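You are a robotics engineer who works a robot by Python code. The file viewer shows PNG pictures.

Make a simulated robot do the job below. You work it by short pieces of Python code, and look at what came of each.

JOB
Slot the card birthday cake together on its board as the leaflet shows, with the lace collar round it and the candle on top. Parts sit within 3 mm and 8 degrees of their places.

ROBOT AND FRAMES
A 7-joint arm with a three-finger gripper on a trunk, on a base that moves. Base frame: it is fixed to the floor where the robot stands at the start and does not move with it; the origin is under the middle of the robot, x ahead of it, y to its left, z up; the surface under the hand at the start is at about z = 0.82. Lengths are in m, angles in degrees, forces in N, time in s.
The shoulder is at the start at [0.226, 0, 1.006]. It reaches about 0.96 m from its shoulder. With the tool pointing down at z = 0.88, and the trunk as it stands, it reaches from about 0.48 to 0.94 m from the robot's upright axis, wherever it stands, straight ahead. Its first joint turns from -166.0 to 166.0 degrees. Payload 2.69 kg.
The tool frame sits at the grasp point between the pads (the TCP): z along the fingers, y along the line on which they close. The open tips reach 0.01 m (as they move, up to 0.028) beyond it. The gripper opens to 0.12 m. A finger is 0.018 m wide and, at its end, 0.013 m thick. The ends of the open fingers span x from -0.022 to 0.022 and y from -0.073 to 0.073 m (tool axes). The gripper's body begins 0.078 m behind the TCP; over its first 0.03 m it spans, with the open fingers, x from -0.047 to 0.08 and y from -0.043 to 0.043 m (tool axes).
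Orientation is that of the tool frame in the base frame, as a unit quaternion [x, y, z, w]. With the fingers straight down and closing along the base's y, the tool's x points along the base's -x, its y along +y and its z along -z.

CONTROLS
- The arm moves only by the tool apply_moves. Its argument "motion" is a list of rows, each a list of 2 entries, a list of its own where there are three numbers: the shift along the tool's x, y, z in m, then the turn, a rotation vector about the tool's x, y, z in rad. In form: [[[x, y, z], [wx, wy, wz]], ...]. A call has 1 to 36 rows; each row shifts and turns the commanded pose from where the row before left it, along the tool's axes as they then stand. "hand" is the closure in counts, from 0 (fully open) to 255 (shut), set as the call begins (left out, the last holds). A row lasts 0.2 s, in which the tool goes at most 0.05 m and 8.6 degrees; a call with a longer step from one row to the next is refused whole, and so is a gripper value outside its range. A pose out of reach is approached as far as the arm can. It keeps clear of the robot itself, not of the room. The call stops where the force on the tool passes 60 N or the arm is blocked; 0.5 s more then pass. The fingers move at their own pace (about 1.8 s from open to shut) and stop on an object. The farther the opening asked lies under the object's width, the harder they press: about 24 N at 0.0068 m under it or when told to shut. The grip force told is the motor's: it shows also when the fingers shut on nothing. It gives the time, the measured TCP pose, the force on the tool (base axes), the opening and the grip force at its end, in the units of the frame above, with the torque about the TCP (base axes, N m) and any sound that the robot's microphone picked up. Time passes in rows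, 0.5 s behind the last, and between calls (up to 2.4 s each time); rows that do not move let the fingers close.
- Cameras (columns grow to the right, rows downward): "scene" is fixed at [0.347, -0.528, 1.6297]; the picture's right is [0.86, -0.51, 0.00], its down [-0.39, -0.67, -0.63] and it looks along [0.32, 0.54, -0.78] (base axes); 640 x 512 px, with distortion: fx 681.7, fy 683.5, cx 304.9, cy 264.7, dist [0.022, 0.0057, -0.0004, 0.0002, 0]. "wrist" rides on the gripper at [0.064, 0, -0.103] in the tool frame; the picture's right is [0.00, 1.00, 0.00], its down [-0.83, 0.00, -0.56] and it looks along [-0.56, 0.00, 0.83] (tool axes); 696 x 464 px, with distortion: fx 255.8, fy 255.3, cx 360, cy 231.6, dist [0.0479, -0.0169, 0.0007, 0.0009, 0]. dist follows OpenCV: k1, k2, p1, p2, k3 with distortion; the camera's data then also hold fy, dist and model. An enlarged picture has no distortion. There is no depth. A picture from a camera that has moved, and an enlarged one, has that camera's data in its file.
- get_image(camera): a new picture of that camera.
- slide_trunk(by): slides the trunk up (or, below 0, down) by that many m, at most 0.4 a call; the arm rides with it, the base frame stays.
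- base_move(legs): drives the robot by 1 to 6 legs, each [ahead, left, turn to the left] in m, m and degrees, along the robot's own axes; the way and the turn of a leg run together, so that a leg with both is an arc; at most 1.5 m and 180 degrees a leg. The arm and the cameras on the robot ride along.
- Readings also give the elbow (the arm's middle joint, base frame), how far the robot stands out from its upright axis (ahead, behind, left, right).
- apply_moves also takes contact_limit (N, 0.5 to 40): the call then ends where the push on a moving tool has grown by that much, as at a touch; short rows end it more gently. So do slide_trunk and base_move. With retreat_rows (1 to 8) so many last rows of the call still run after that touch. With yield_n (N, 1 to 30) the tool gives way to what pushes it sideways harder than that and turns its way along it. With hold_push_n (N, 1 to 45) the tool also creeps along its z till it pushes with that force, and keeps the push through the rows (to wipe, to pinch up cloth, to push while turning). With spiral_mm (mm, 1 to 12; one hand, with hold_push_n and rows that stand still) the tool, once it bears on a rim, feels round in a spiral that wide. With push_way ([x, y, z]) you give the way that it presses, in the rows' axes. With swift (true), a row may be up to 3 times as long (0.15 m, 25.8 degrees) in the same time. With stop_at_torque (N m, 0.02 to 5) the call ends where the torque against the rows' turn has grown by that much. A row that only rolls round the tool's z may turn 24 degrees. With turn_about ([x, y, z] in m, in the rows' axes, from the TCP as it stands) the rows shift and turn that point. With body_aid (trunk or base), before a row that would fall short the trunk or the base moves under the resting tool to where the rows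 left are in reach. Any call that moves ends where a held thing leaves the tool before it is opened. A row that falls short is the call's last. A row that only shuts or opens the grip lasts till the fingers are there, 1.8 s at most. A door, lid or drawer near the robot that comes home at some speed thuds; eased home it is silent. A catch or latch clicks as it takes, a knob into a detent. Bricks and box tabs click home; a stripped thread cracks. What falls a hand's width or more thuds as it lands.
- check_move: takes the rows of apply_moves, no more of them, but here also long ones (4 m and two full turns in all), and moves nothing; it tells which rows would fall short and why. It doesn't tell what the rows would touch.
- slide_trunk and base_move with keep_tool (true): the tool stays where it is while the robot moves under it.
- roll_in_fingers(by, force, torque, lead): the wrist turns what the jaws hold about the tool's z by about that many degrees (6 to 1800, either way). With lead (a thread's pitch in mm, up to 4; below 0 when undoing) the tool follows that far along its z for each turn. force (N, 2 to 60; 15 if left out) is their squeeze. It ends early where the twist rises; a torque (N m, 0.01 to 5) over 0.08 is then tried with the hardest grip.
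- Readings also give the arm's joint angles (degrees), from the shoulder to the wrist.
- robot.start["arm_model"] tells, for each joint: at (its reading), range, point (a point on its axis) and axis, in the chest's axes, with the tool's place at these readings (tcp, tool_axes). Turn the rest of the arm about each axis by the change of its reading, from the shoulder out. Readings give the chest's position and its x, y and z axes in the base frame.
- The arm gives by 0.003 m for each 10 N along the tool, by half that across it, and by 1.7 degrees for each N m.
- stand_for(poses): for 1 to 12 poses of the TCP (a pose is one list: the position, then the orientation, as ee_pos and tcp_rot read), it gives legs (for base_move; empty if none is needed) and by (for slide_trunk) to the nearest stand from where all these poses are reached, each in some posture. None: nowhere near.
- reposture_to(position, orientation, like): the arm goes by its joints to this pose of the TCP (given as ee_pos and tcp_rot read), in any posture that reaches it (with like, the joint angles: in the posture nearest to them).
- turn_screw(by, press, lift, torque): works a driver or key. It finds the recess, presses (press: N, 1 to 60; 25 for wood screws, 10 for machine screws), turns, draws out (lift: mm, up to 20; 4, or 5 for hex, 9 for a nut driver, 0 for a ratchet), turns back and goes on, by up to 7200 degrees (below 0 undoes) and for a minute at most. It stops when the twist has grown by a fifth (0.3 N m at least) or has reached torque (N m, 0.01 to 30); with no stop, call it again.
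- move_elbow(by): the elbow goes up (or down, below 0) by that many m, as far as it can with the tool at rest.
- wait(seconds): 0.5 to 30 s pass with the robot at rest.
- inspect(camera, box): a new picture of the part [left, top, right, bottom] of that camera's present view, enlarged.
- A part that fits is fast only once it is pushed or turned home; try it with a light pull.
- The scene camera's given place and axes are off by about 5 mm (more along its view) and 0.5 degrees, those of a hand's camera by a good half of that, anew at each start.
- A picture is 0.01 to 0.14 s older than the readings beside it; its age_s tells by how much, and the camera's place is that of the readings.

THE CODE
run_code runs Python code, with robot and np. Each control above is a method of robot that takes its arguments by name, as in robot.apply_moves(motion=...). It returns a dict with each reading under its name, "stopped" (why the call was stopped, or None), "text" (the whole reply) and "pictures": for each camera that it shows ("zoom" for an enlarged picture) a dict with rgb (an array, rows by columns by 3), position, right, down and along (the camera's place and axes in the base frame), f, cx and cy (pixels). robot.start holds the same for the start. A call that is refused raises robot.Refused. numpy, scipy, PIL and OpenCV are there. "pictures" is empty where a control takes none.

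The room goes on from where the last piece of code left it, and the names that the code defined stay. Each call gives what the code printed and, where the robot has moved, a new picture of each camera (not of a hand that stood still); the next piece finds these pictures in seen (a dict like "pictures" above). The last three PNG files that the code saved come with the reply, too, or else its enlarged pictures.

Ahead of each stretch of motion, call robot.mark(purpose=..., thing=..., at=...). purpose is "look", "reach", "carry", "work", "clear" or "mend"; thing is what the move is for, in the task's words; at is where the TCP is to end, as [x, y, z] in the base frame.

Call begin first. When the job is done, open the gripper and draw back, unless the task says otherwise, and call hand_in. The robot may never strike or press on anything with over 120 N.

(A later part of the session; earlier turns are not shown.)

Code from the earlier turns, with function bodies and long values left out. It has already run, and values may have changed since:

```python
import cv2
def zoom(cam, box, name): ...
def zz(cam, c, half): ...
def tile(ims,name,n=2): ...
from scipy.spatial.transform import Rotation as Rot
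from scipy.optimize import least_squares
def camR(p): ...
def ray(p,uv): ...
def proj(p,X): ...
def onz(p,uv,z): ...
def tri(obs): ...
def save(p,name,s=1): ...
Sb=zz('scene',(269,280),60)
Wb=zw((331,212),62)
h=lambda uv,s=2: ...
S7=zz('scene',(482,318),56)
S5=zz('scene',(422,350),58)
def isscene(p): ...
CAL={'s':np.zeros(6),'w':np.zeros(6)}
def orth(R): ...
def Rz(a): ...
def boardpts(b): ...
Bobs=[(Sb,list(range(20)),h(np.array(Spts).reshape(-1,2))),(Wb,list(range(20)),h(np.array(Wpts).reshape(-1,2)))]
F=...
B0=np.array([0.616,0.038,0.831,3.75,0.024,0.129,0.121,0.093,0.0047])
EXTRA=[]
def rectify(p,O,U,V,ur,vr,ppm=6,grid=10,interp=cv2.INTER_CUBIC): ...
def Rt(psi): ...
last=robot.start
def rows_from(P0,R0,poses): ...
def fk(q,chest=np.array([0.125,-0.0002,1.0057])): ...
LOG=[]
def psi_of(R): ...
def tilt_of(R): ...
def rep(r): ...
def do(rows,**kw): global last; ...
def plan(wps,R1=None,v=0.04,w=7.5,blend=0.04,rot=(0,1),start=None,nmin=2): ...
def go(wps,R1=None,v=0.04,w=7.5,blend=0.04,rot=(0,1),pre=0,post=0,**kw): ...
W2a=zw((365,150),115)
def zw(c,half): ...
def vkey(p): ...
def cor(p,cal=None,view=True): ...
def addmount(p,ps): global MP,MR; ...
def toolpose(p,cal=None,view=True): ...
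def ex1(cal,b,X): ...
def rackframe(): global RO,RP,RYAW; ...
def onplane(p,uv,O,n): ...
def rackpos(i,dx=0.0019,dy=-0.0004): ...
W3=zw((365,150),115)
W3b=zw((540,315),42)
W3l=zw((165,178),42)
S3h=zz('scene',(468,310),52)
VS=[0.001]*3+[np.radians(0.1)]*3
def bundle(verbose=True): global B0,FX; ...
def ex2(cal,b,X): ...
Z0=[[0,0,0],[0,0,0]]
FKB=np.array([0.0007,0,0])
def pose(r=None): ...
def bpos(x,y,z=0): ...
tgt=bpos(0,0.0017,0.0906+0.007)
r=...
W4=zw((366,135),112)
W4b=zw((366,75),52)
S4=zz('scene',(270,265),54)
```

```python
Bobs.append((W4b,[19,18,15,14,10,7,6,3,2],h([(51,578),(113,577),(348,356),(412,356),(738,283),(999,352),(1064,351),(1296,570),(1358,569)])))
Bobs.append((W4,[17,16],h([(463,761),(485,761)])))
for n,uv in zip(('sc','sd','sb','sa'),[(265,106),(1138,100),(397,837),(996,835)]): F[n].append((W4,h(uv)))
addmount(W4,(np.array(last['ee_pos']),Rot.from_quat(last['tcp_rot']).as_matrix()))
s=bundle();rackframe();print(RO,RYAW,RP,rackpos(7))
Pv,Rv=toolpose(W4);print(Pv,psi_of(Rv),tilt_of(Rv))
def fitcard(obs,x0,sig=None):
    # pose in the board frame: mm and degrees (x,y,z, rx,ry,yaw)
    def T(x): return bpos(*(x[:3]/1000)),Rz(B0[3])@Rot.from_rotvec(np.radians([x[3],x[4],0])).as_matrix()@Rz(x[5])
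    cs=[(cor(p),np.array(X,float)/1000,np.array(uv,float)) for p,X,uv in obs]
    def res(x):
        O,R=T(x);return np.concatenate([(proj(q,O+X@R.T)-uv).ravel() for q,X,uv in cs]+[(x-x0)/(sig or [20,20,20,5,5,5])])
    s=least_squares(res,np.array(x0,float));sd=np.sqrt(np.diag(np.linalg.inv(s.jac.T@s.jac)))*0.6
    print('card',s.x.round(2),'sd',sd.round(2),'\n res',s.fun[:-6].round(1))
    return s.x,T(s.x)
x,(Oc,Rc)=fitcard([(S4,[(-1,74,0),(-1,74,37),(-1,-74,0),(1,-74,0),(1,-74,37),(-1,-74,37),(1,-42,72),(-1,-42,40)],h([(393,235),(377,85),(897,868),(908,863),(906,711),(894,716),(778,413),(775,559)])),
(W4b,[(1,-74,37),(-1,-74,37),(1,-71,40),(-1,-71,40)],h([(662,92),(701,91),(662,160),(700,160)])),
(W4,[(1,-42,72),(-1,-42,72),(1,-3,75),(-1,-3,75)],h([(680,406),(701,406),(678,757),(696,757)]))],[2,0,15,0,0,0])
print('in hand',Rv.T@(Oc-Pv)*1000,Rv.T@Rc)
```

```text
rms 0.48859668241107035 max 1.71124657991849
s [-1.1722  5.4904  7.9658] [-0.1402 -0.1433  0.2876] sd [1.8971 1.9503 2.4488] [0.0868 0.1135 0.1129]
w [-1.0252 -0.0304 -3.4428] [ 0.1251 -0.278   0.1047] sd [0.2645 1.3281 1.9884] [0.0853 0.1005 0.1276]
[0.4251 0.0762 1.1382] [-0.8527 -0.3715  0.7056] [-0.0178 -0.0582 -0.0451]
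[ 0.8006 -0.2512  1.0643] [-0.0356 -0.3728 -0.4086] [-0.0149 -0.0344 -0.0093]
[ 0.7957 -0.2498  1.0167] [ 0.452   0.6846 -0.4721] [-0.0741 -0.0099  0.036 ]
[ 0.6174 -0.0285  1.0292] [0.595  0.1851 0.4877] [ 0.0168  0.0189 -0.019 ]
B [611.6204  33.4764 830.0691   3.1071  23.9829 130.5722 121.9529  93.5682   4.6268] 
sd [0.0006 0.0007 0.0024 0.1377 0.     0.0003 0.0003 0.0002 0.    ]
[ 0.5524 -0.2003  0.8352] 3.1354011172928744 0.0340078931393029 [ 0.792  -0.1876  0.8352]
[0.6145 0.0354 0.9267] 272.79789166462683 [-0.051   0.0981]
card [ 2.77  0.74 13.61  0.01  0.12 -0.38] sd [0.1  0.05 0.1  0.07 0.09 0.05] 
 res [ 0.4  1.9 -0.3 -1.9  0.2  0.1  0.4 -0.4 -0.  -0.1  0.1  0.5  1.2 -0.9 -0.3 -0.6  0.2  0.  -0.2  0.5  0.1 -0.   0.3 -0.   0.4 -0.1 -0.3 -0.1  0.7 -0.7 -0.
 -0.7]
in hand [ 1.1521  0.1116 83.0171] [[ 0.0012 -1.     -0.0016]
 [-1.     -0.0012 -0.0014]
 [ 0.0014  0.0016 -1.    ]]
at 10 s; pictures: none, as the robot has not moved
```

```python
RB=Rz(B0[3])
for n in ('sa','sb','sc','sd'): print(n,RB.T@(FX[n]-B0[:3])*1000)
for sp,wp in [((1243,508),(459,849)),((1218,631),(351,780)),((416,957),(197,228)),((585,982),(281,116)),((93,331),(1133,182)),((49,452),(1015,77))]:
    X,e=tri([(cor(Sb),h(sp)),(cor(Wb),h(wp))]);b=RB.T@(X-B0[:3])*1000;a=np.round((np.degrees(np.arctan2(b[1],b[0]))-45)/90)*90+45;print(Rz(a).T@b,e)
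for p,uv in [(Wb,[(223,450),(1171,490),(680,57),(730,875)]),(W4,[(214,425),(1188,420)]),(Sb,[(118,505),(1164,470),(665,77),(630,904)])]:
    b=(onplane(p,h(uv),B0[:3],np.array([0,0,1.]))-B0[:3])*1000;print(np.linalg.norm(b,axis=1))
save(rectify(Wb,B0[:3],RB[:,0],RB[:,1],(-105,105),(-105,105),5),'a.png')
```

```text
sa [-68.4958  68.5452  -2.964 ]
sb [68.3038 68.2594 -2.563 ]
sc [ 68.4338 -68.692   -2.8065]
sd [-68.6313 -68.4978  -2.8663]
[102.7097  13.6196  -3.3856] [4.540290490970594e-05, 4.5402904909758965e-05]
[102.6511 -13.8361  -3.4599] [0.0007508874968271361, 0.0007508874968273246]
[108.1891  -4.6478  17.4373] [0.007934816180591258, 0.007934816180591213]
[ 96.5446   4.3415 -25.7455] [0.009296419661205759, 0.009296419661205792]
[102.7559 -13.8857  -3.6286] [0.00019915136723501372, 0.00019915136723506625]
[102.4404  14.0728  -3.3614] [4.579906891707021e-05, 4.579906891699121e-05]
[89.9741 89.9854 90.1085 89.9092]
[89.9079 89.9608]
[89.9558 89.887  89.975  90.1846]
at 10 s; pictures: a.png
```

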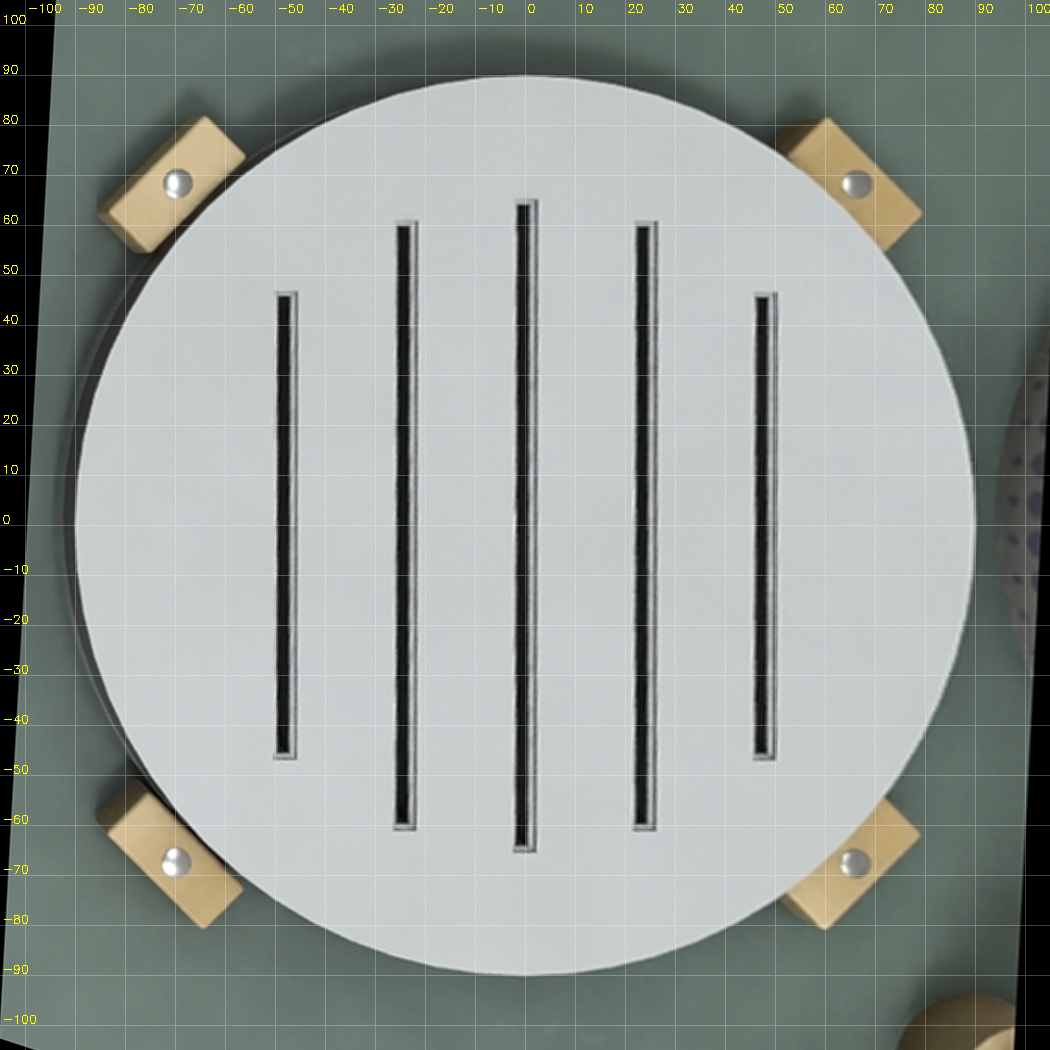

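```python
from scipy.ndimage import map_coordinates,gaussian_filter1d
def pj(q,X):
    if 'dist' in q: return proj(q,X)
    c=(np.asarray(X).reshape(-1,3)-q['position'])@camR(q);return c[:,:2]/c[:,2:]*q['f']+[q['cx'],q['cy']]
def moved(q,d,about=None):
    M=Rot.from_rotvec(np.radians(d[3:])).as_matrix();o=dict(q)
    a=q['position'] if about is None else about
    o['position']=a+M@(q['position']-a)+d[:3]/1000
    o['right'],o['down'],o['along']=(M@camR(q)).T;return o
def boardedges(campos):
    E=[]
    for a in np.radians(np.arange(0,360,2.0)):
        c,s=np.cos(a),np.sin(a);E.append((bpos(0.08995*c,0.08995*s),Rz(B0[3])@[-s,c,0],Rz(B0[3])@[c,s,0],0))
    for a in (45,135,225,315):
        M=Rz(BLK[3]+a)
        L=[((102.85,t),(0,1),(1,0)) for t in np.linspace(-12,12,9)]+[((r_,sg*13.85),(1,0),(0,sg)) for r_ in np.linspace(95,101,5) for sg in(-1,1)]
        for p_,t,n in L:
            X=BLK[:3]+M@[p_[0]/1000,p_[1]/1000,-0.0035];N=M@[*n,0]
            if (campos-X)@N<0: E.append((X,M@[*t,0],N,1))
    return E
BLK=B0.copy()
def edgesearch(q,E,rng):
    im=q['rgb'].astype(float);H,W=im.shape[:2]
    X=np.array([e[0] for e in E]);T=np.array([e[1] for e in E]);N=np.array([e[2] for e in E]);K=np.array([e[3] for e in E])
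    u=pj(q,X);t=pj(q,X+T*1e-4)-u;t/=np.linalg.norm(t,axis=1)[:,None];n=np.c_[-t[:,1],t[:,0]]
    n*=np.sign(((pj(q,X+N*1e-4)-u)*n).sum(1))[:,None]
    ss=np.arange(-rng-3,rng+3.01,0.25);out=[]
    dep=(X-q['position'])@q['along']
    for i in range(len(E)):
        pts=u[i]+ss[:,None]*n[i]
        if dep[i]<0.02 or pts.min()<1 or pts[:,0].max()>W-2 or pts[:,1].max()>H-2: continue
        c=np.stack([map_coordinates(im[...,k],[pts[:,1],pts[:,0]],order=1) for k in range(3)],1)
        f=c[:,2] if K[i]==0 else c[:,0]
        g=-gaussian_filter1d(f,2.5,order=1)*4
        j=12+np.argmax(g[12:-12])
        if g[j]<6 or j in(12,len(ss)-13): continue
        a,b=c[j-10],c[j+10]
        if K[i]==0 and not (a.max()-a.min()<0.17*a.max() and a.mean()>100 and b[1]>=b[2]-10): continue
        if K[i]==1 and not (a[0]>a[1]+6 and a[1]>a[2]+10 and a[2]>0.45*a[0] and b[1]>b[0]): continue
        dj=0.5*(g[j-1]-g[j+1])/(g[j-1]-2*g[j]+g[j+1]-1e-9)
        out.append((X[i],u[i]+(ss[j]+0.25*dj)*n[i],n[i]))
    return out
def track(ps,edgefn=boardedges,show=None):
    ps=ps if isinstance(ps,list) else [ps]
    qs=[cor(p,view=False) for p in ps];P,R=toolpose(ps[0],view=False);d=np.zeros(6)
    for rng,fs in ((12,2.0),(5,0.7),(2.5,0.4)):
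        ob=[]
        for q in qs:
            o=edgesearch(moved(q,d,P),edgefn(q['position']),rng*max(0.5,q['f']/530)**0.7)
            if o: ob.append((q,)+tuple(np.array(z) for z in zip(*o)))
        def res(d): return np.concatenate([((pj(moved(q,d,P),X)-U)*N).sum(1) for q,X,U,N in ob]+[d/([2]*3+[0.12]*3)*fs*0.25]*16)
        s=least_squares(res,d,loss='cauchy',f_scale=fs);d=s.x
    n=sum(len(o[1]) for o in ob)
    Pv=P+d[:3]/1000;Rv=Rot.from_rotvec(np.radians(d[3:])).as_matrix()@R
    print('track n',n,'med %.2f'%np.median(np.abs(s.fun[:n])),'d',d.round(2),'P',Pv,'psi %.2f'%psi_of(Rv),'tilt',tilt_of(Rv).round(2))
    q=moved(qs[0],d,P)
    CAL['v'][vkey(ps[0])]=np.r_[q['position']-qs[0]['position'],np.radians(d[3:])]
    if show:
        im=cv2.resize(ps[0]['rgb'],None,fx=2,fy=2,interpolation=cv2.INTER_CUBIC)
        for u,e in zip(ob[0][2],s.fun): cv2.circle(im,tuple(np.round(u*2+0.5).astype(int).tolist()),1,(0,255,0) if abs(e)<0.8 else (255,0,0),-1)
        save(im,show)
    return Pv,Rv
HC=(Rv.T@(Oc-Pv),Rv.T@Rc)
def cardnow(Pv,Rv):
    RB=Rz(B0[3]);O=RB.T@(Pv+Rv@HC[0]-B0[:3])*1000;M=RB.T@Rv@HC[1]
    yaw=np.degrees(np.arctan2(-M[0,1],M[1,1]))
    print('card in board frame',O.round(2),'yaw %.2f'%yaw,'lean',np.degrees(M[:2,2]).round(2));return O,yaw
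def toolfor(x,y,z,yaw=0):
    R=Rz(B0[3]+yaw)@HC[1].T
    return bpos(x/1000,y/1000,z/1000)-R@HC[0],R
Pv,Rv=track(W4,show='a.png');cardnow(Pv,Rv)
def goV(start,wps,R1=None,v=0.04,w=7.5,blend=0.04,rot=(0,1),pre=0,post=0,nmin=2,**kw):
    rows,ps=plan(wps,R1,v,w,blend,rot,start=start,nmin=nmin)
    return do([Z0]*pre+rows+[Z0]*post,**kw)
T,TR=toolfor(0,0,10)
robot.mark(purpose='carry',thing='yellow slot-up card',at=T.tolist())
r=goV((Pv,Rv),[T],TR)
W5=zw((366,135),112);Pv,Rv=track(W5,show='b.png');cardnow(Pv,Rv)
```

```text
track n 167 med 0.09 d [0.44 0.09 0.69 0.09 0.01 0.  ] P [0.6143 0.0353 0.9269] psi 272.82 tilt [-0.04  0.17]
card in board frame [ 2.65  0.73 13.79] yaw -0.36 lean [ 0.11 -0.08]
P [0.6115 0.0351 0.9231] psi 273.27 tilt [-0.09  0.15] F [-0.4, -0.1, -0.1] M [0.02, 0.03, 0.0] gap 0.002 gf 20.3 stop None
   > joints allow a turn about the tool's z of: [140.0, -80.0]
track n 164 med 0.08 d [ 0.34  0.2   0.22 -0.02 -0.02  0.04] P [0.6118 0.0345 0.923 ] psi 273.32 tilt [-0.03  0.16]
card in board frame [0.09 0.11 9.93] yaw 0.15 lean [ 0.1  -0.07]
at 10 s; pictures: scene, wrist, a.png, b.png
```

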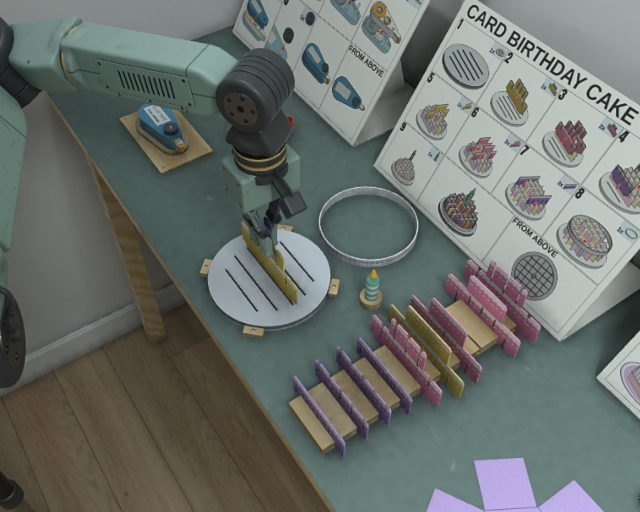

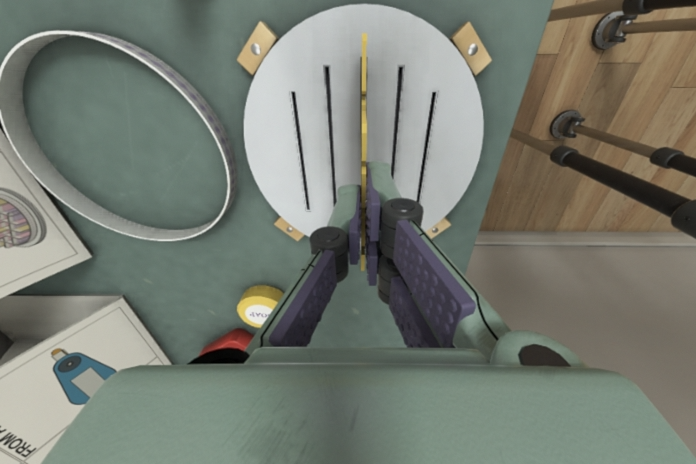

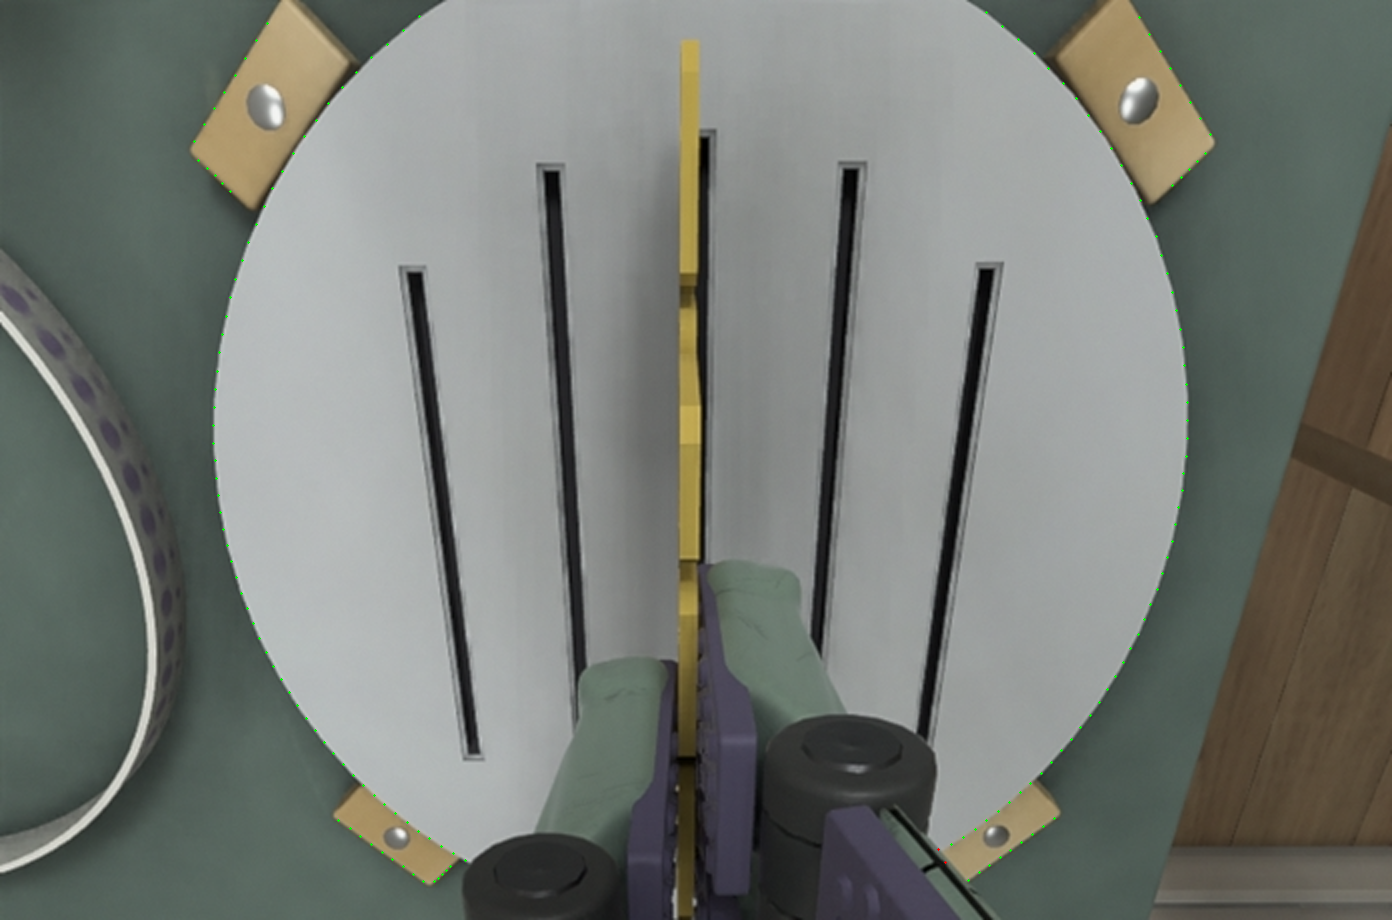

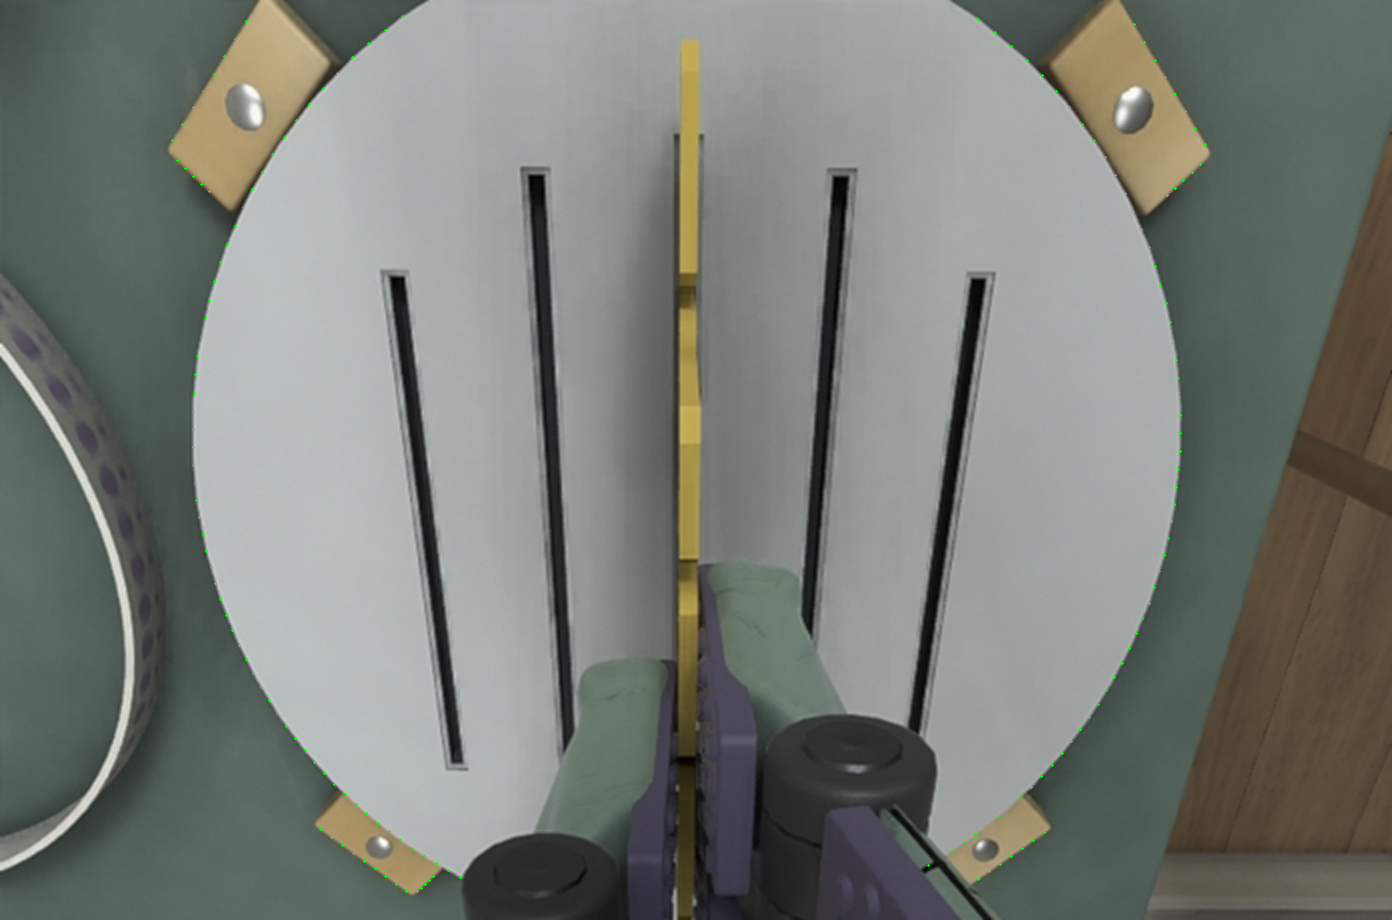

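```python
T,TR=toolfor(0,0,-3)
robot.mark(purpose='work',thing='yellow slot-up card',at=toolfor(0,0,0)[0].tolist())
r=goV((Pv,Rv),[T],TR,v=0.0025,contact_limit=10)
W=zw((366,135),112);Pv,Rv=track(W);cardnow(Pv,Rv)
S=zz('scene',(270,272),54); save(S,'c.png',2)
```

```text
P [0.6132 0.034  0.9179] psi 273.23 tilt [-0.12 -0.27] F [-1.2, 1.2, 1.9] M [0.02, 0.13, -0.04] gap 0.002 gf 20.7 stop stopped in row 7: the force on the tool changed by as much as was asked; the commanded pose now lies on the row's line, as far along as the tool got
   > joints allow a turn about the tool's z of: [140.0, -90.0]
   > stopped in row 7: the force on the tool changed by as much as was asked; the commanded pose now lies on the row's line, as far along as the tool got
track n 153 med 0.09 d [ 0.25 -0.04 -0.41  0.07 -0.11  0.09] P [0.6131 0.0342 0.9176] psi 273.27 tilt [-0.13 -0.18]
card in board frame [ 1.17 -0.75  4.56] yaw 0.10 lean [0.22 0.27]
at 12 s; pictures: scene, wrist, c.png
```

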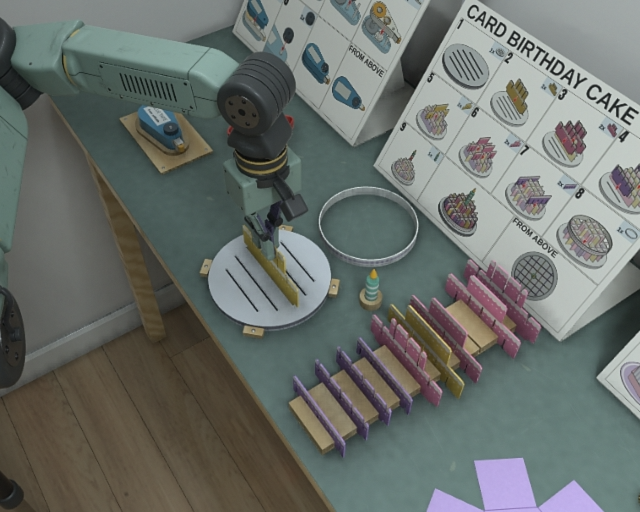

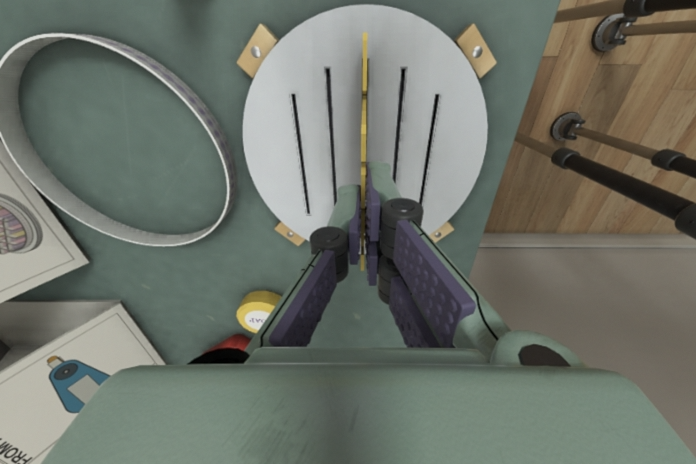

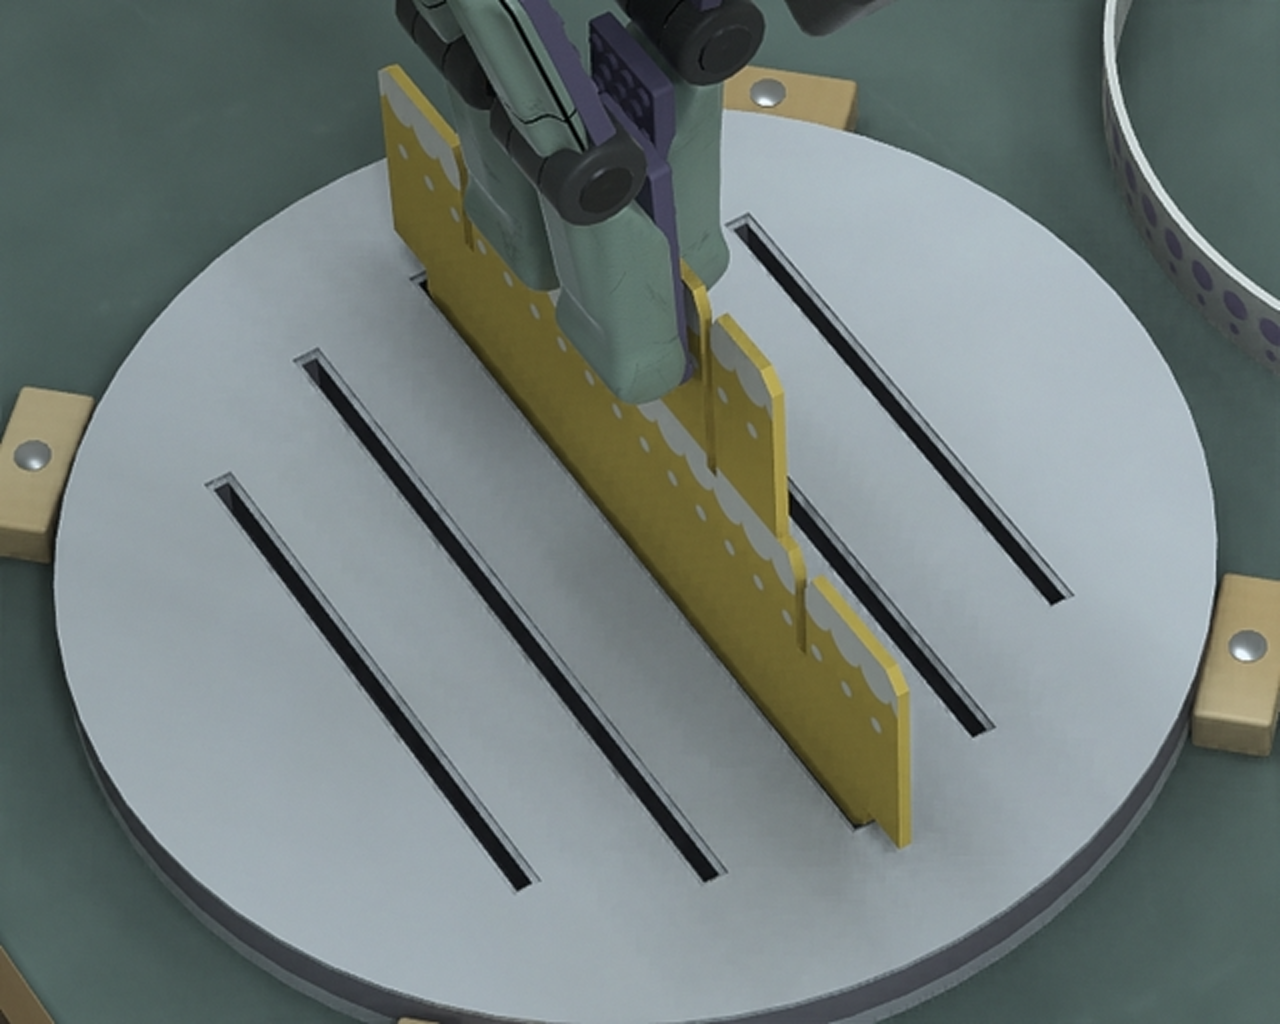

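```python
def trackboard(S,yaw=None):
    global B0
    q=cor(S)
    for rng in (6,2.5):
        o=edgesearch(q,[e for e in boardedges(q['position']) if e[3]==0],rng);X,U,N=(np.array(z) for z in zip(*o))
        s=least_squares(lambda d:((pj(q,X+[d[0]/1000,d[1]/1000,0])-U)*N).sum(1)-d[2],np.zeros(3),loss='cauchy',f_scale=0.4)
        B0[:2]+=s.x[:2]/1000
    if yaw is not None: B0[3]=yaw
    print('board n',len(o),'shift from start',((B0-BLK)[:2]*1000).round(2),'yaw',(B0-BLK)[3].round(2))
trackboard(S4);trackboard(S)
def boardfit(p,idx,uv):
    q=cor(p)
    def res(d):
        b=B0.copy();b[:2]+=d[:2]/1000;b[3]+=d[2];return (pj(q,boardpts(b)[idx])-uv).ravel()
    s=least_squares(res,np.zeros(3));print('board delta',s.x.round(2),np.abs(s.fun).max().round(2));return s.x
boardfit(S,[0,1,3,4,5,7,15,19,17],h([(204,485),(230,472),(541,880),(292,360),(318,347),(728,872),(996,726),(1075,594),(749,213)]))
Pv,Rv=track(W,show='a.png');cardnow(Pv,Rv)
x,(Oc,Rc)=fitcard([(S,[(-1,74,0),(-1,74,37),(-1,-74,0),(1,-74,0),(1,-74,37),(-1,-74,37),(1,-42,72),(-1,-42,40)],h([(394,228),(378,76),(901,849),(912,844),(910,692),(898,697),(782,392),(778,540)])),
(W,[(1,-42,72),(-1,-42,72),(1,-3,75),(-1,-3,75),(1,-74,37),(-1,-74,37)],h([(680,406),(701,406),(678,757),(696,757),(681,41),(699,41)]))],[0,0,4,0,0,0])
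```

```text
board n 129 shift from start [-0.19 -0.05] yaw 0.0
board n 149 shift from start [ 0.28 -0.57] yaw 0.0
board delta [ 0.05  0.   -0.03] 0.42
track n 162 med 0.12 d [ 0.55 -0.41 -0.36 -0.03 -0.11  0.12] P [0.6134 0.0338 0.9177] psi 273.31 tilt [-0.13 -0.27]
card in board frame [ 1.19 -0.68  4.6 ] yaw 0.13 lean [0.22 0.36]
card [ 1.02 -0.92  4.04 -0.71  0.42  0.12] sd [0.11 0.08 0.13 0.07 0.1  0.06] 
 res [ 0.2  1.  -0.7 -1.7  0.3 -0.1  0.5 -0.7 -0.2 -0.6  0.   0.   0.3  0.8 -0.3  0.2  0.1  0.7 -0.7  0.7  0.3 -1.  -0.4 -1.   0.7 -0.2  0.5 -0.2]
at 12 s; pictures: a.png
```

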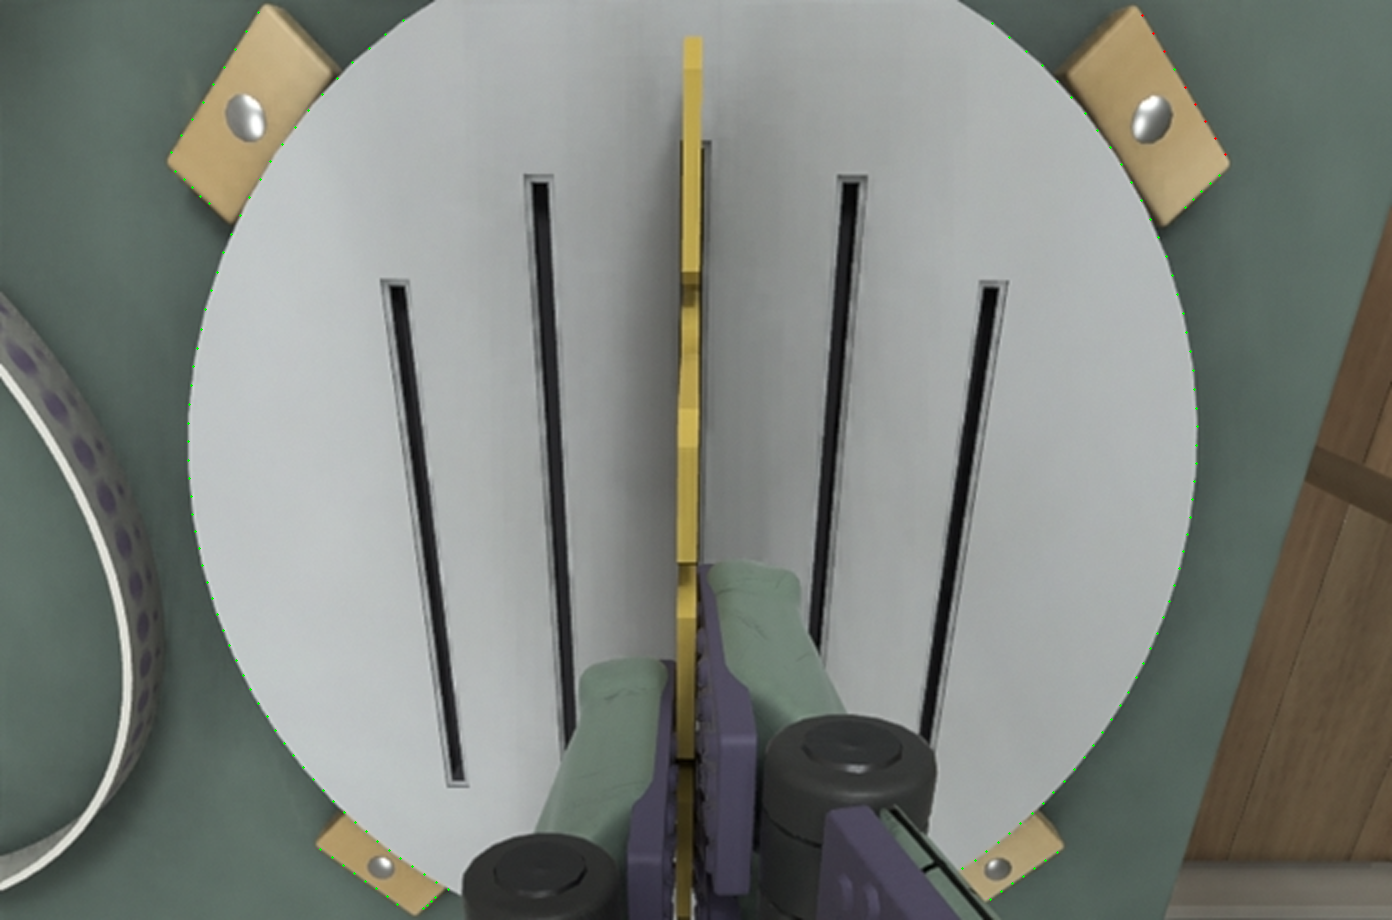

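```python
T1,TR=toolfor(0,0,4.0);T2,_=toolfor(0,0,-5)
r=goV((Pv,Rv),[T1,T2],TR,v=0.002,blend=0.0005,contact_limit=15)
S=zz('scene',(270,272),54); save(S,'c.png',2);trackboard(S)
W=zw((366,135),112);Pv,Rv=track(W,show='a.png');cardnow(Pv,Rv);print(last['text'])
```

```text
P [0.6107 0.0353 0.9163] psi 273.43 tilt [0.48 0.23] F [0.6, 3.3, 2.9] M [0.06, 0.02, 0.03] gap 0.002 gf 20.1 stop stopped in row 8: the force on the tool changed by as much as was asked; the commanded pose now lies on the row's line, as far along as the tool got
   > joints allow a turn about the tool's z of: [140.0, -90.0]
   > stopped in row 8: the force on the tool changed by as much as was asked; the commanded pose now lies on the row's line, as far along as the tool got
board n 148 shift from start [-0.15 -1.07] yaw 0.0
track n 161 med 0.12 d [-0.79 -0.55  0.36  0.02  0.03  0.05] P [0.611  0.0347 0.9156] psi 273.50 tilt [0.53 0.18]
card in board frame [0.31 1.41 2.52] yaw 0.32 lean [-0.46 -0.06]
time_s: 14.3
ee_pos: [0.6105, 0.035, 0.9168]
tcp_rot: [0.728, -0.686, 0.002, -0.004]
contact_force: [0.6, 3.3, 2.9]
moment: [0.06, 0.02, 0.03]
finger_gap: 0.002
grasp_force: 20.1
joint angles: [-69.2, 104.7, 74.2, 121.9, 69.7, 95.1, 30.9]
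elbow: [0.3813, 0.3118, 1.1065]
joints allow a turn about the tool's z of: [140.0, -90.0]
trunk travel left (down, up): [-0.583, 0.03]
robot x, y, heading: [-0.0046, -0.0008, 0.1]
stands out: [0.66, 0.306, 0.382, 0.306]
chest position: [0.1249, -0.0001, 1.0057]
chest axes: [[1.0, -0.0001, 0.0002], [0.0001, 1.0, -0.0002], [-0.0002, 0.0002, 1.0]]
stopped in row 8: the force on the tool changed by as much as was asked; the commanded pose now lies on the row's line, as far along as the tool got
at 14 s; pictures: scene, wrist, c.png, a.png
```

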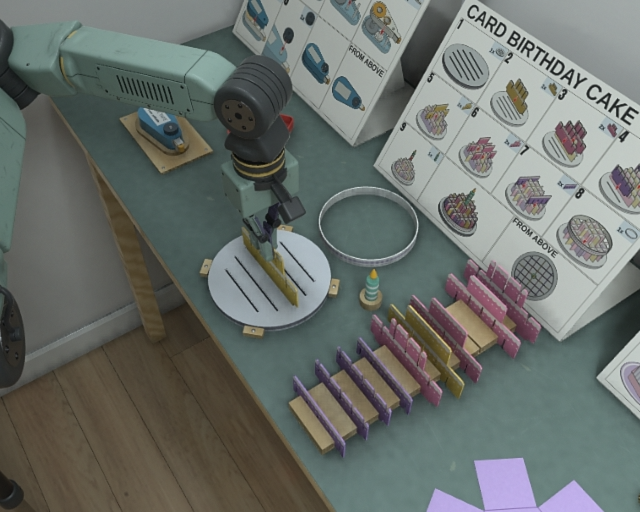

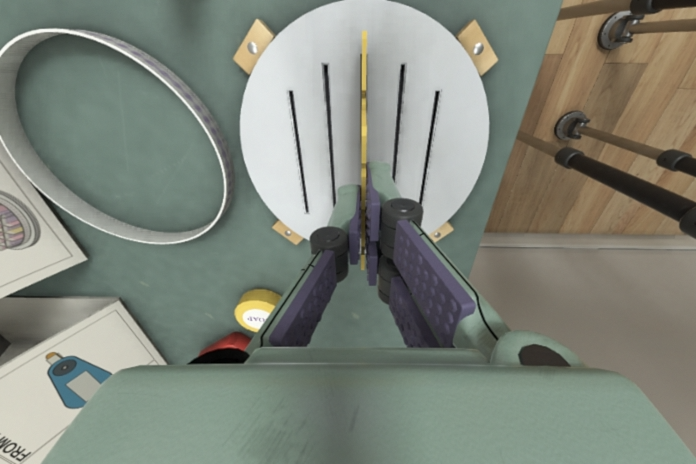

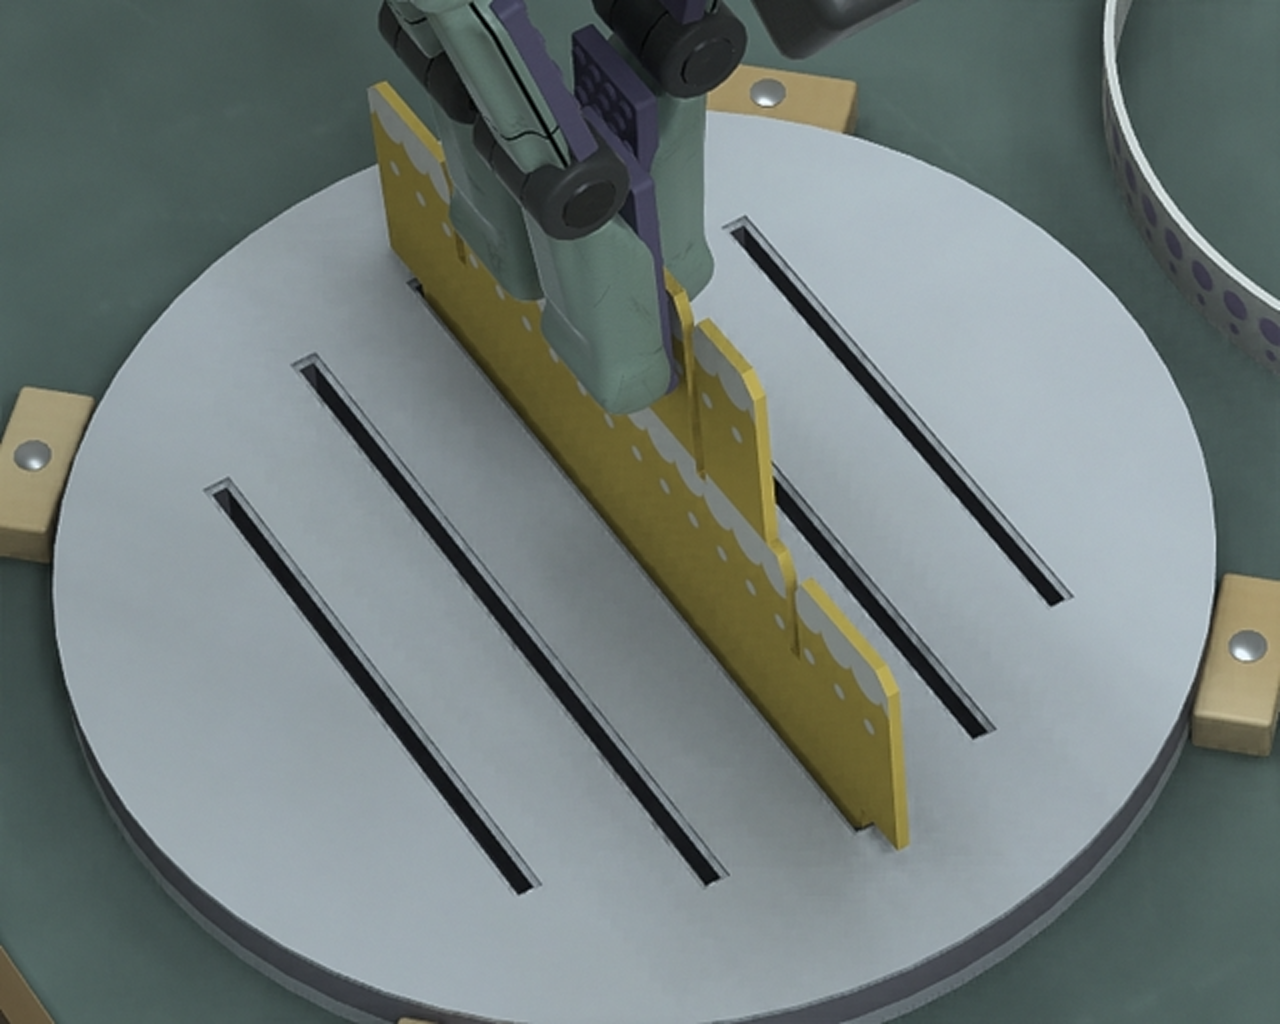

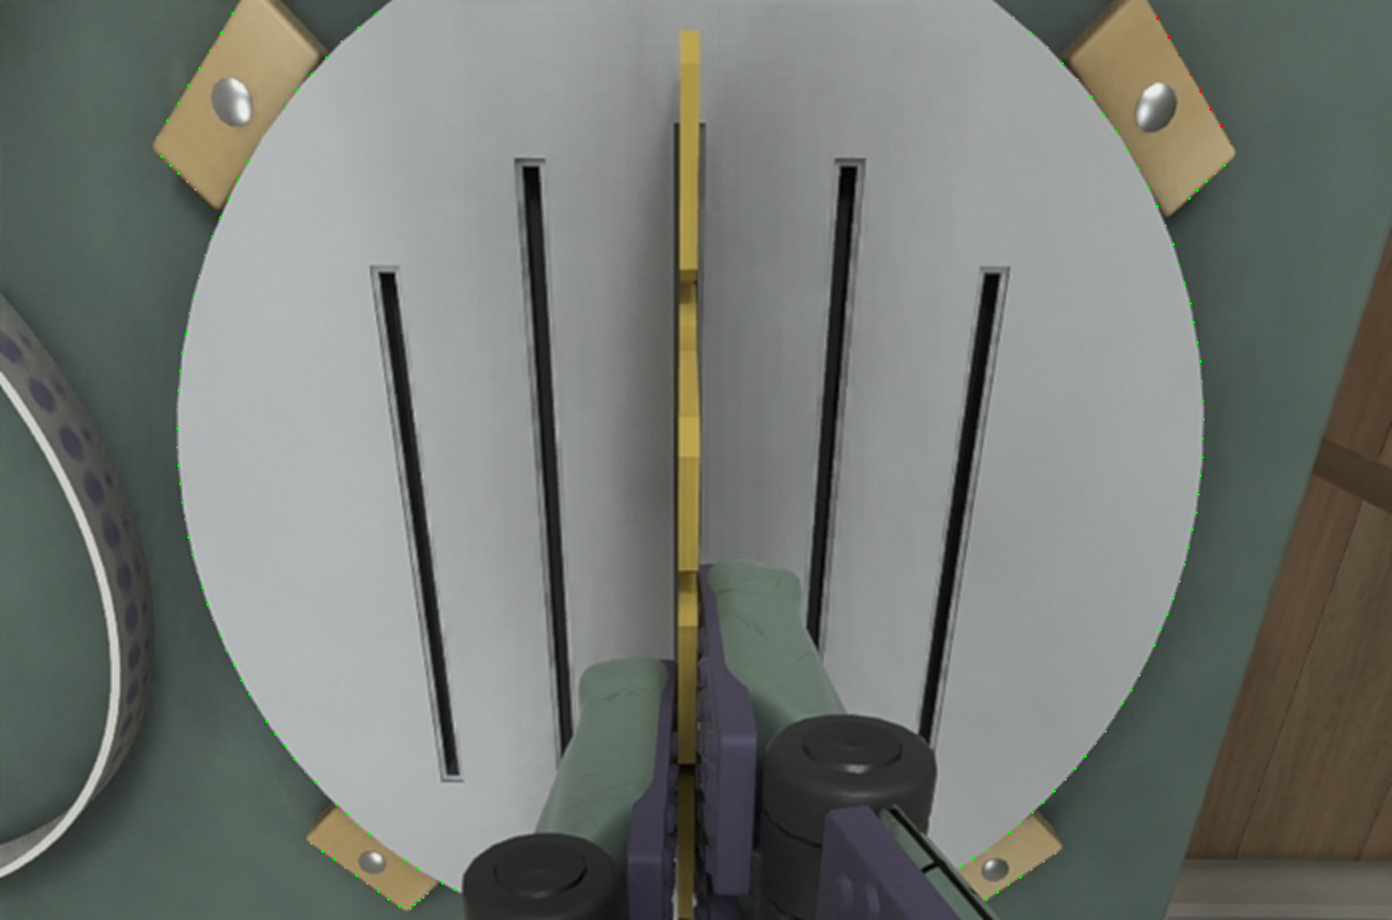

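```python
Sa=zz('scene',(270,272),43)
def crop(p,X,hw=40,s=8):
    u=np.round(pj(cor(p),X)[0]).astype(int);im=np.pad(p['rgb'],((hw,hw),(hw,hw),(0,0)))[u[1]:u[1]+2*hw,u[0]:u[0]+2*hw]
    return cv2.resize(im,None,fx=s,fy=s,interpolation=cv2.INTER_CUBIC)
tile([crop(Sa,bpos(0,0.064,0.002)),crop(Sa,bpos(0,-0.064,0.002))],'a.png')
boardfit(S,[0,1,3,4,5,7,15,19,17],h([(202,489),(228,477),(543,884),(290,365),(316,352),(730,875),(997,728),(1074,595),(746,215)]))
x,(Oc,Rc)=fitcard([(S,[(-1,74,0),(-1,74,37),(-1,-74,0),(1,-74,0),(1,-74,37),(-1,-74,37),(1,-42,72),(-1,-42,40)],h([(389,245),(368,92),(898,851),(909,846),(901,694),(889,699),(765,395),(769,544)])),
(W,[(1,-42,72),(-1,-42,72),(1,-3,75),(-1,-3,75),(1,-74,37),(-1,-74,37)],h([(678,418),(700,418),(677,765),(696,765),(680,31),(699,31)]))],[0,0,4,0,0,0])
RB=Rz(B0[3]);save(rectify(Sa,bpos(-0.001,0),-RB[:,1],[0,0,1],(-85,85),(-15,45),8),'b.png')
save(np.vstack([rectify(S7,rackpos(7,0.0009),-RB[:,1],[0,0,1],(45,80),(-20,0),24,2),rectify(S5,rackpos(4,0.0009),-RB[:,1],[0,0,1],(45,80),(-20,0),24,2)]),'c.png')
```

```text
board delta [0.09 0.01 0.31] 0.48
card [ 0.52 -0.68  2.48 -2.16 -0.48  0.28] sd [0.11 0.08 0.13 0.07 0.1  0.06] 
 res [ 0.8  1.5 -0.7 -1.2  0.  -0.1  0.2 -0.8 -1.  -1.9 -0.8 -1.2  0.  -0.2 -1.5 -0.2  0.6 -0.7 -0.6 -0.7  0.4 -1.7 -0.9 -1.7  0.2  0.4 -0.3  0.4]
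at 14 s; pictures: a.png, b.png, c.png
```

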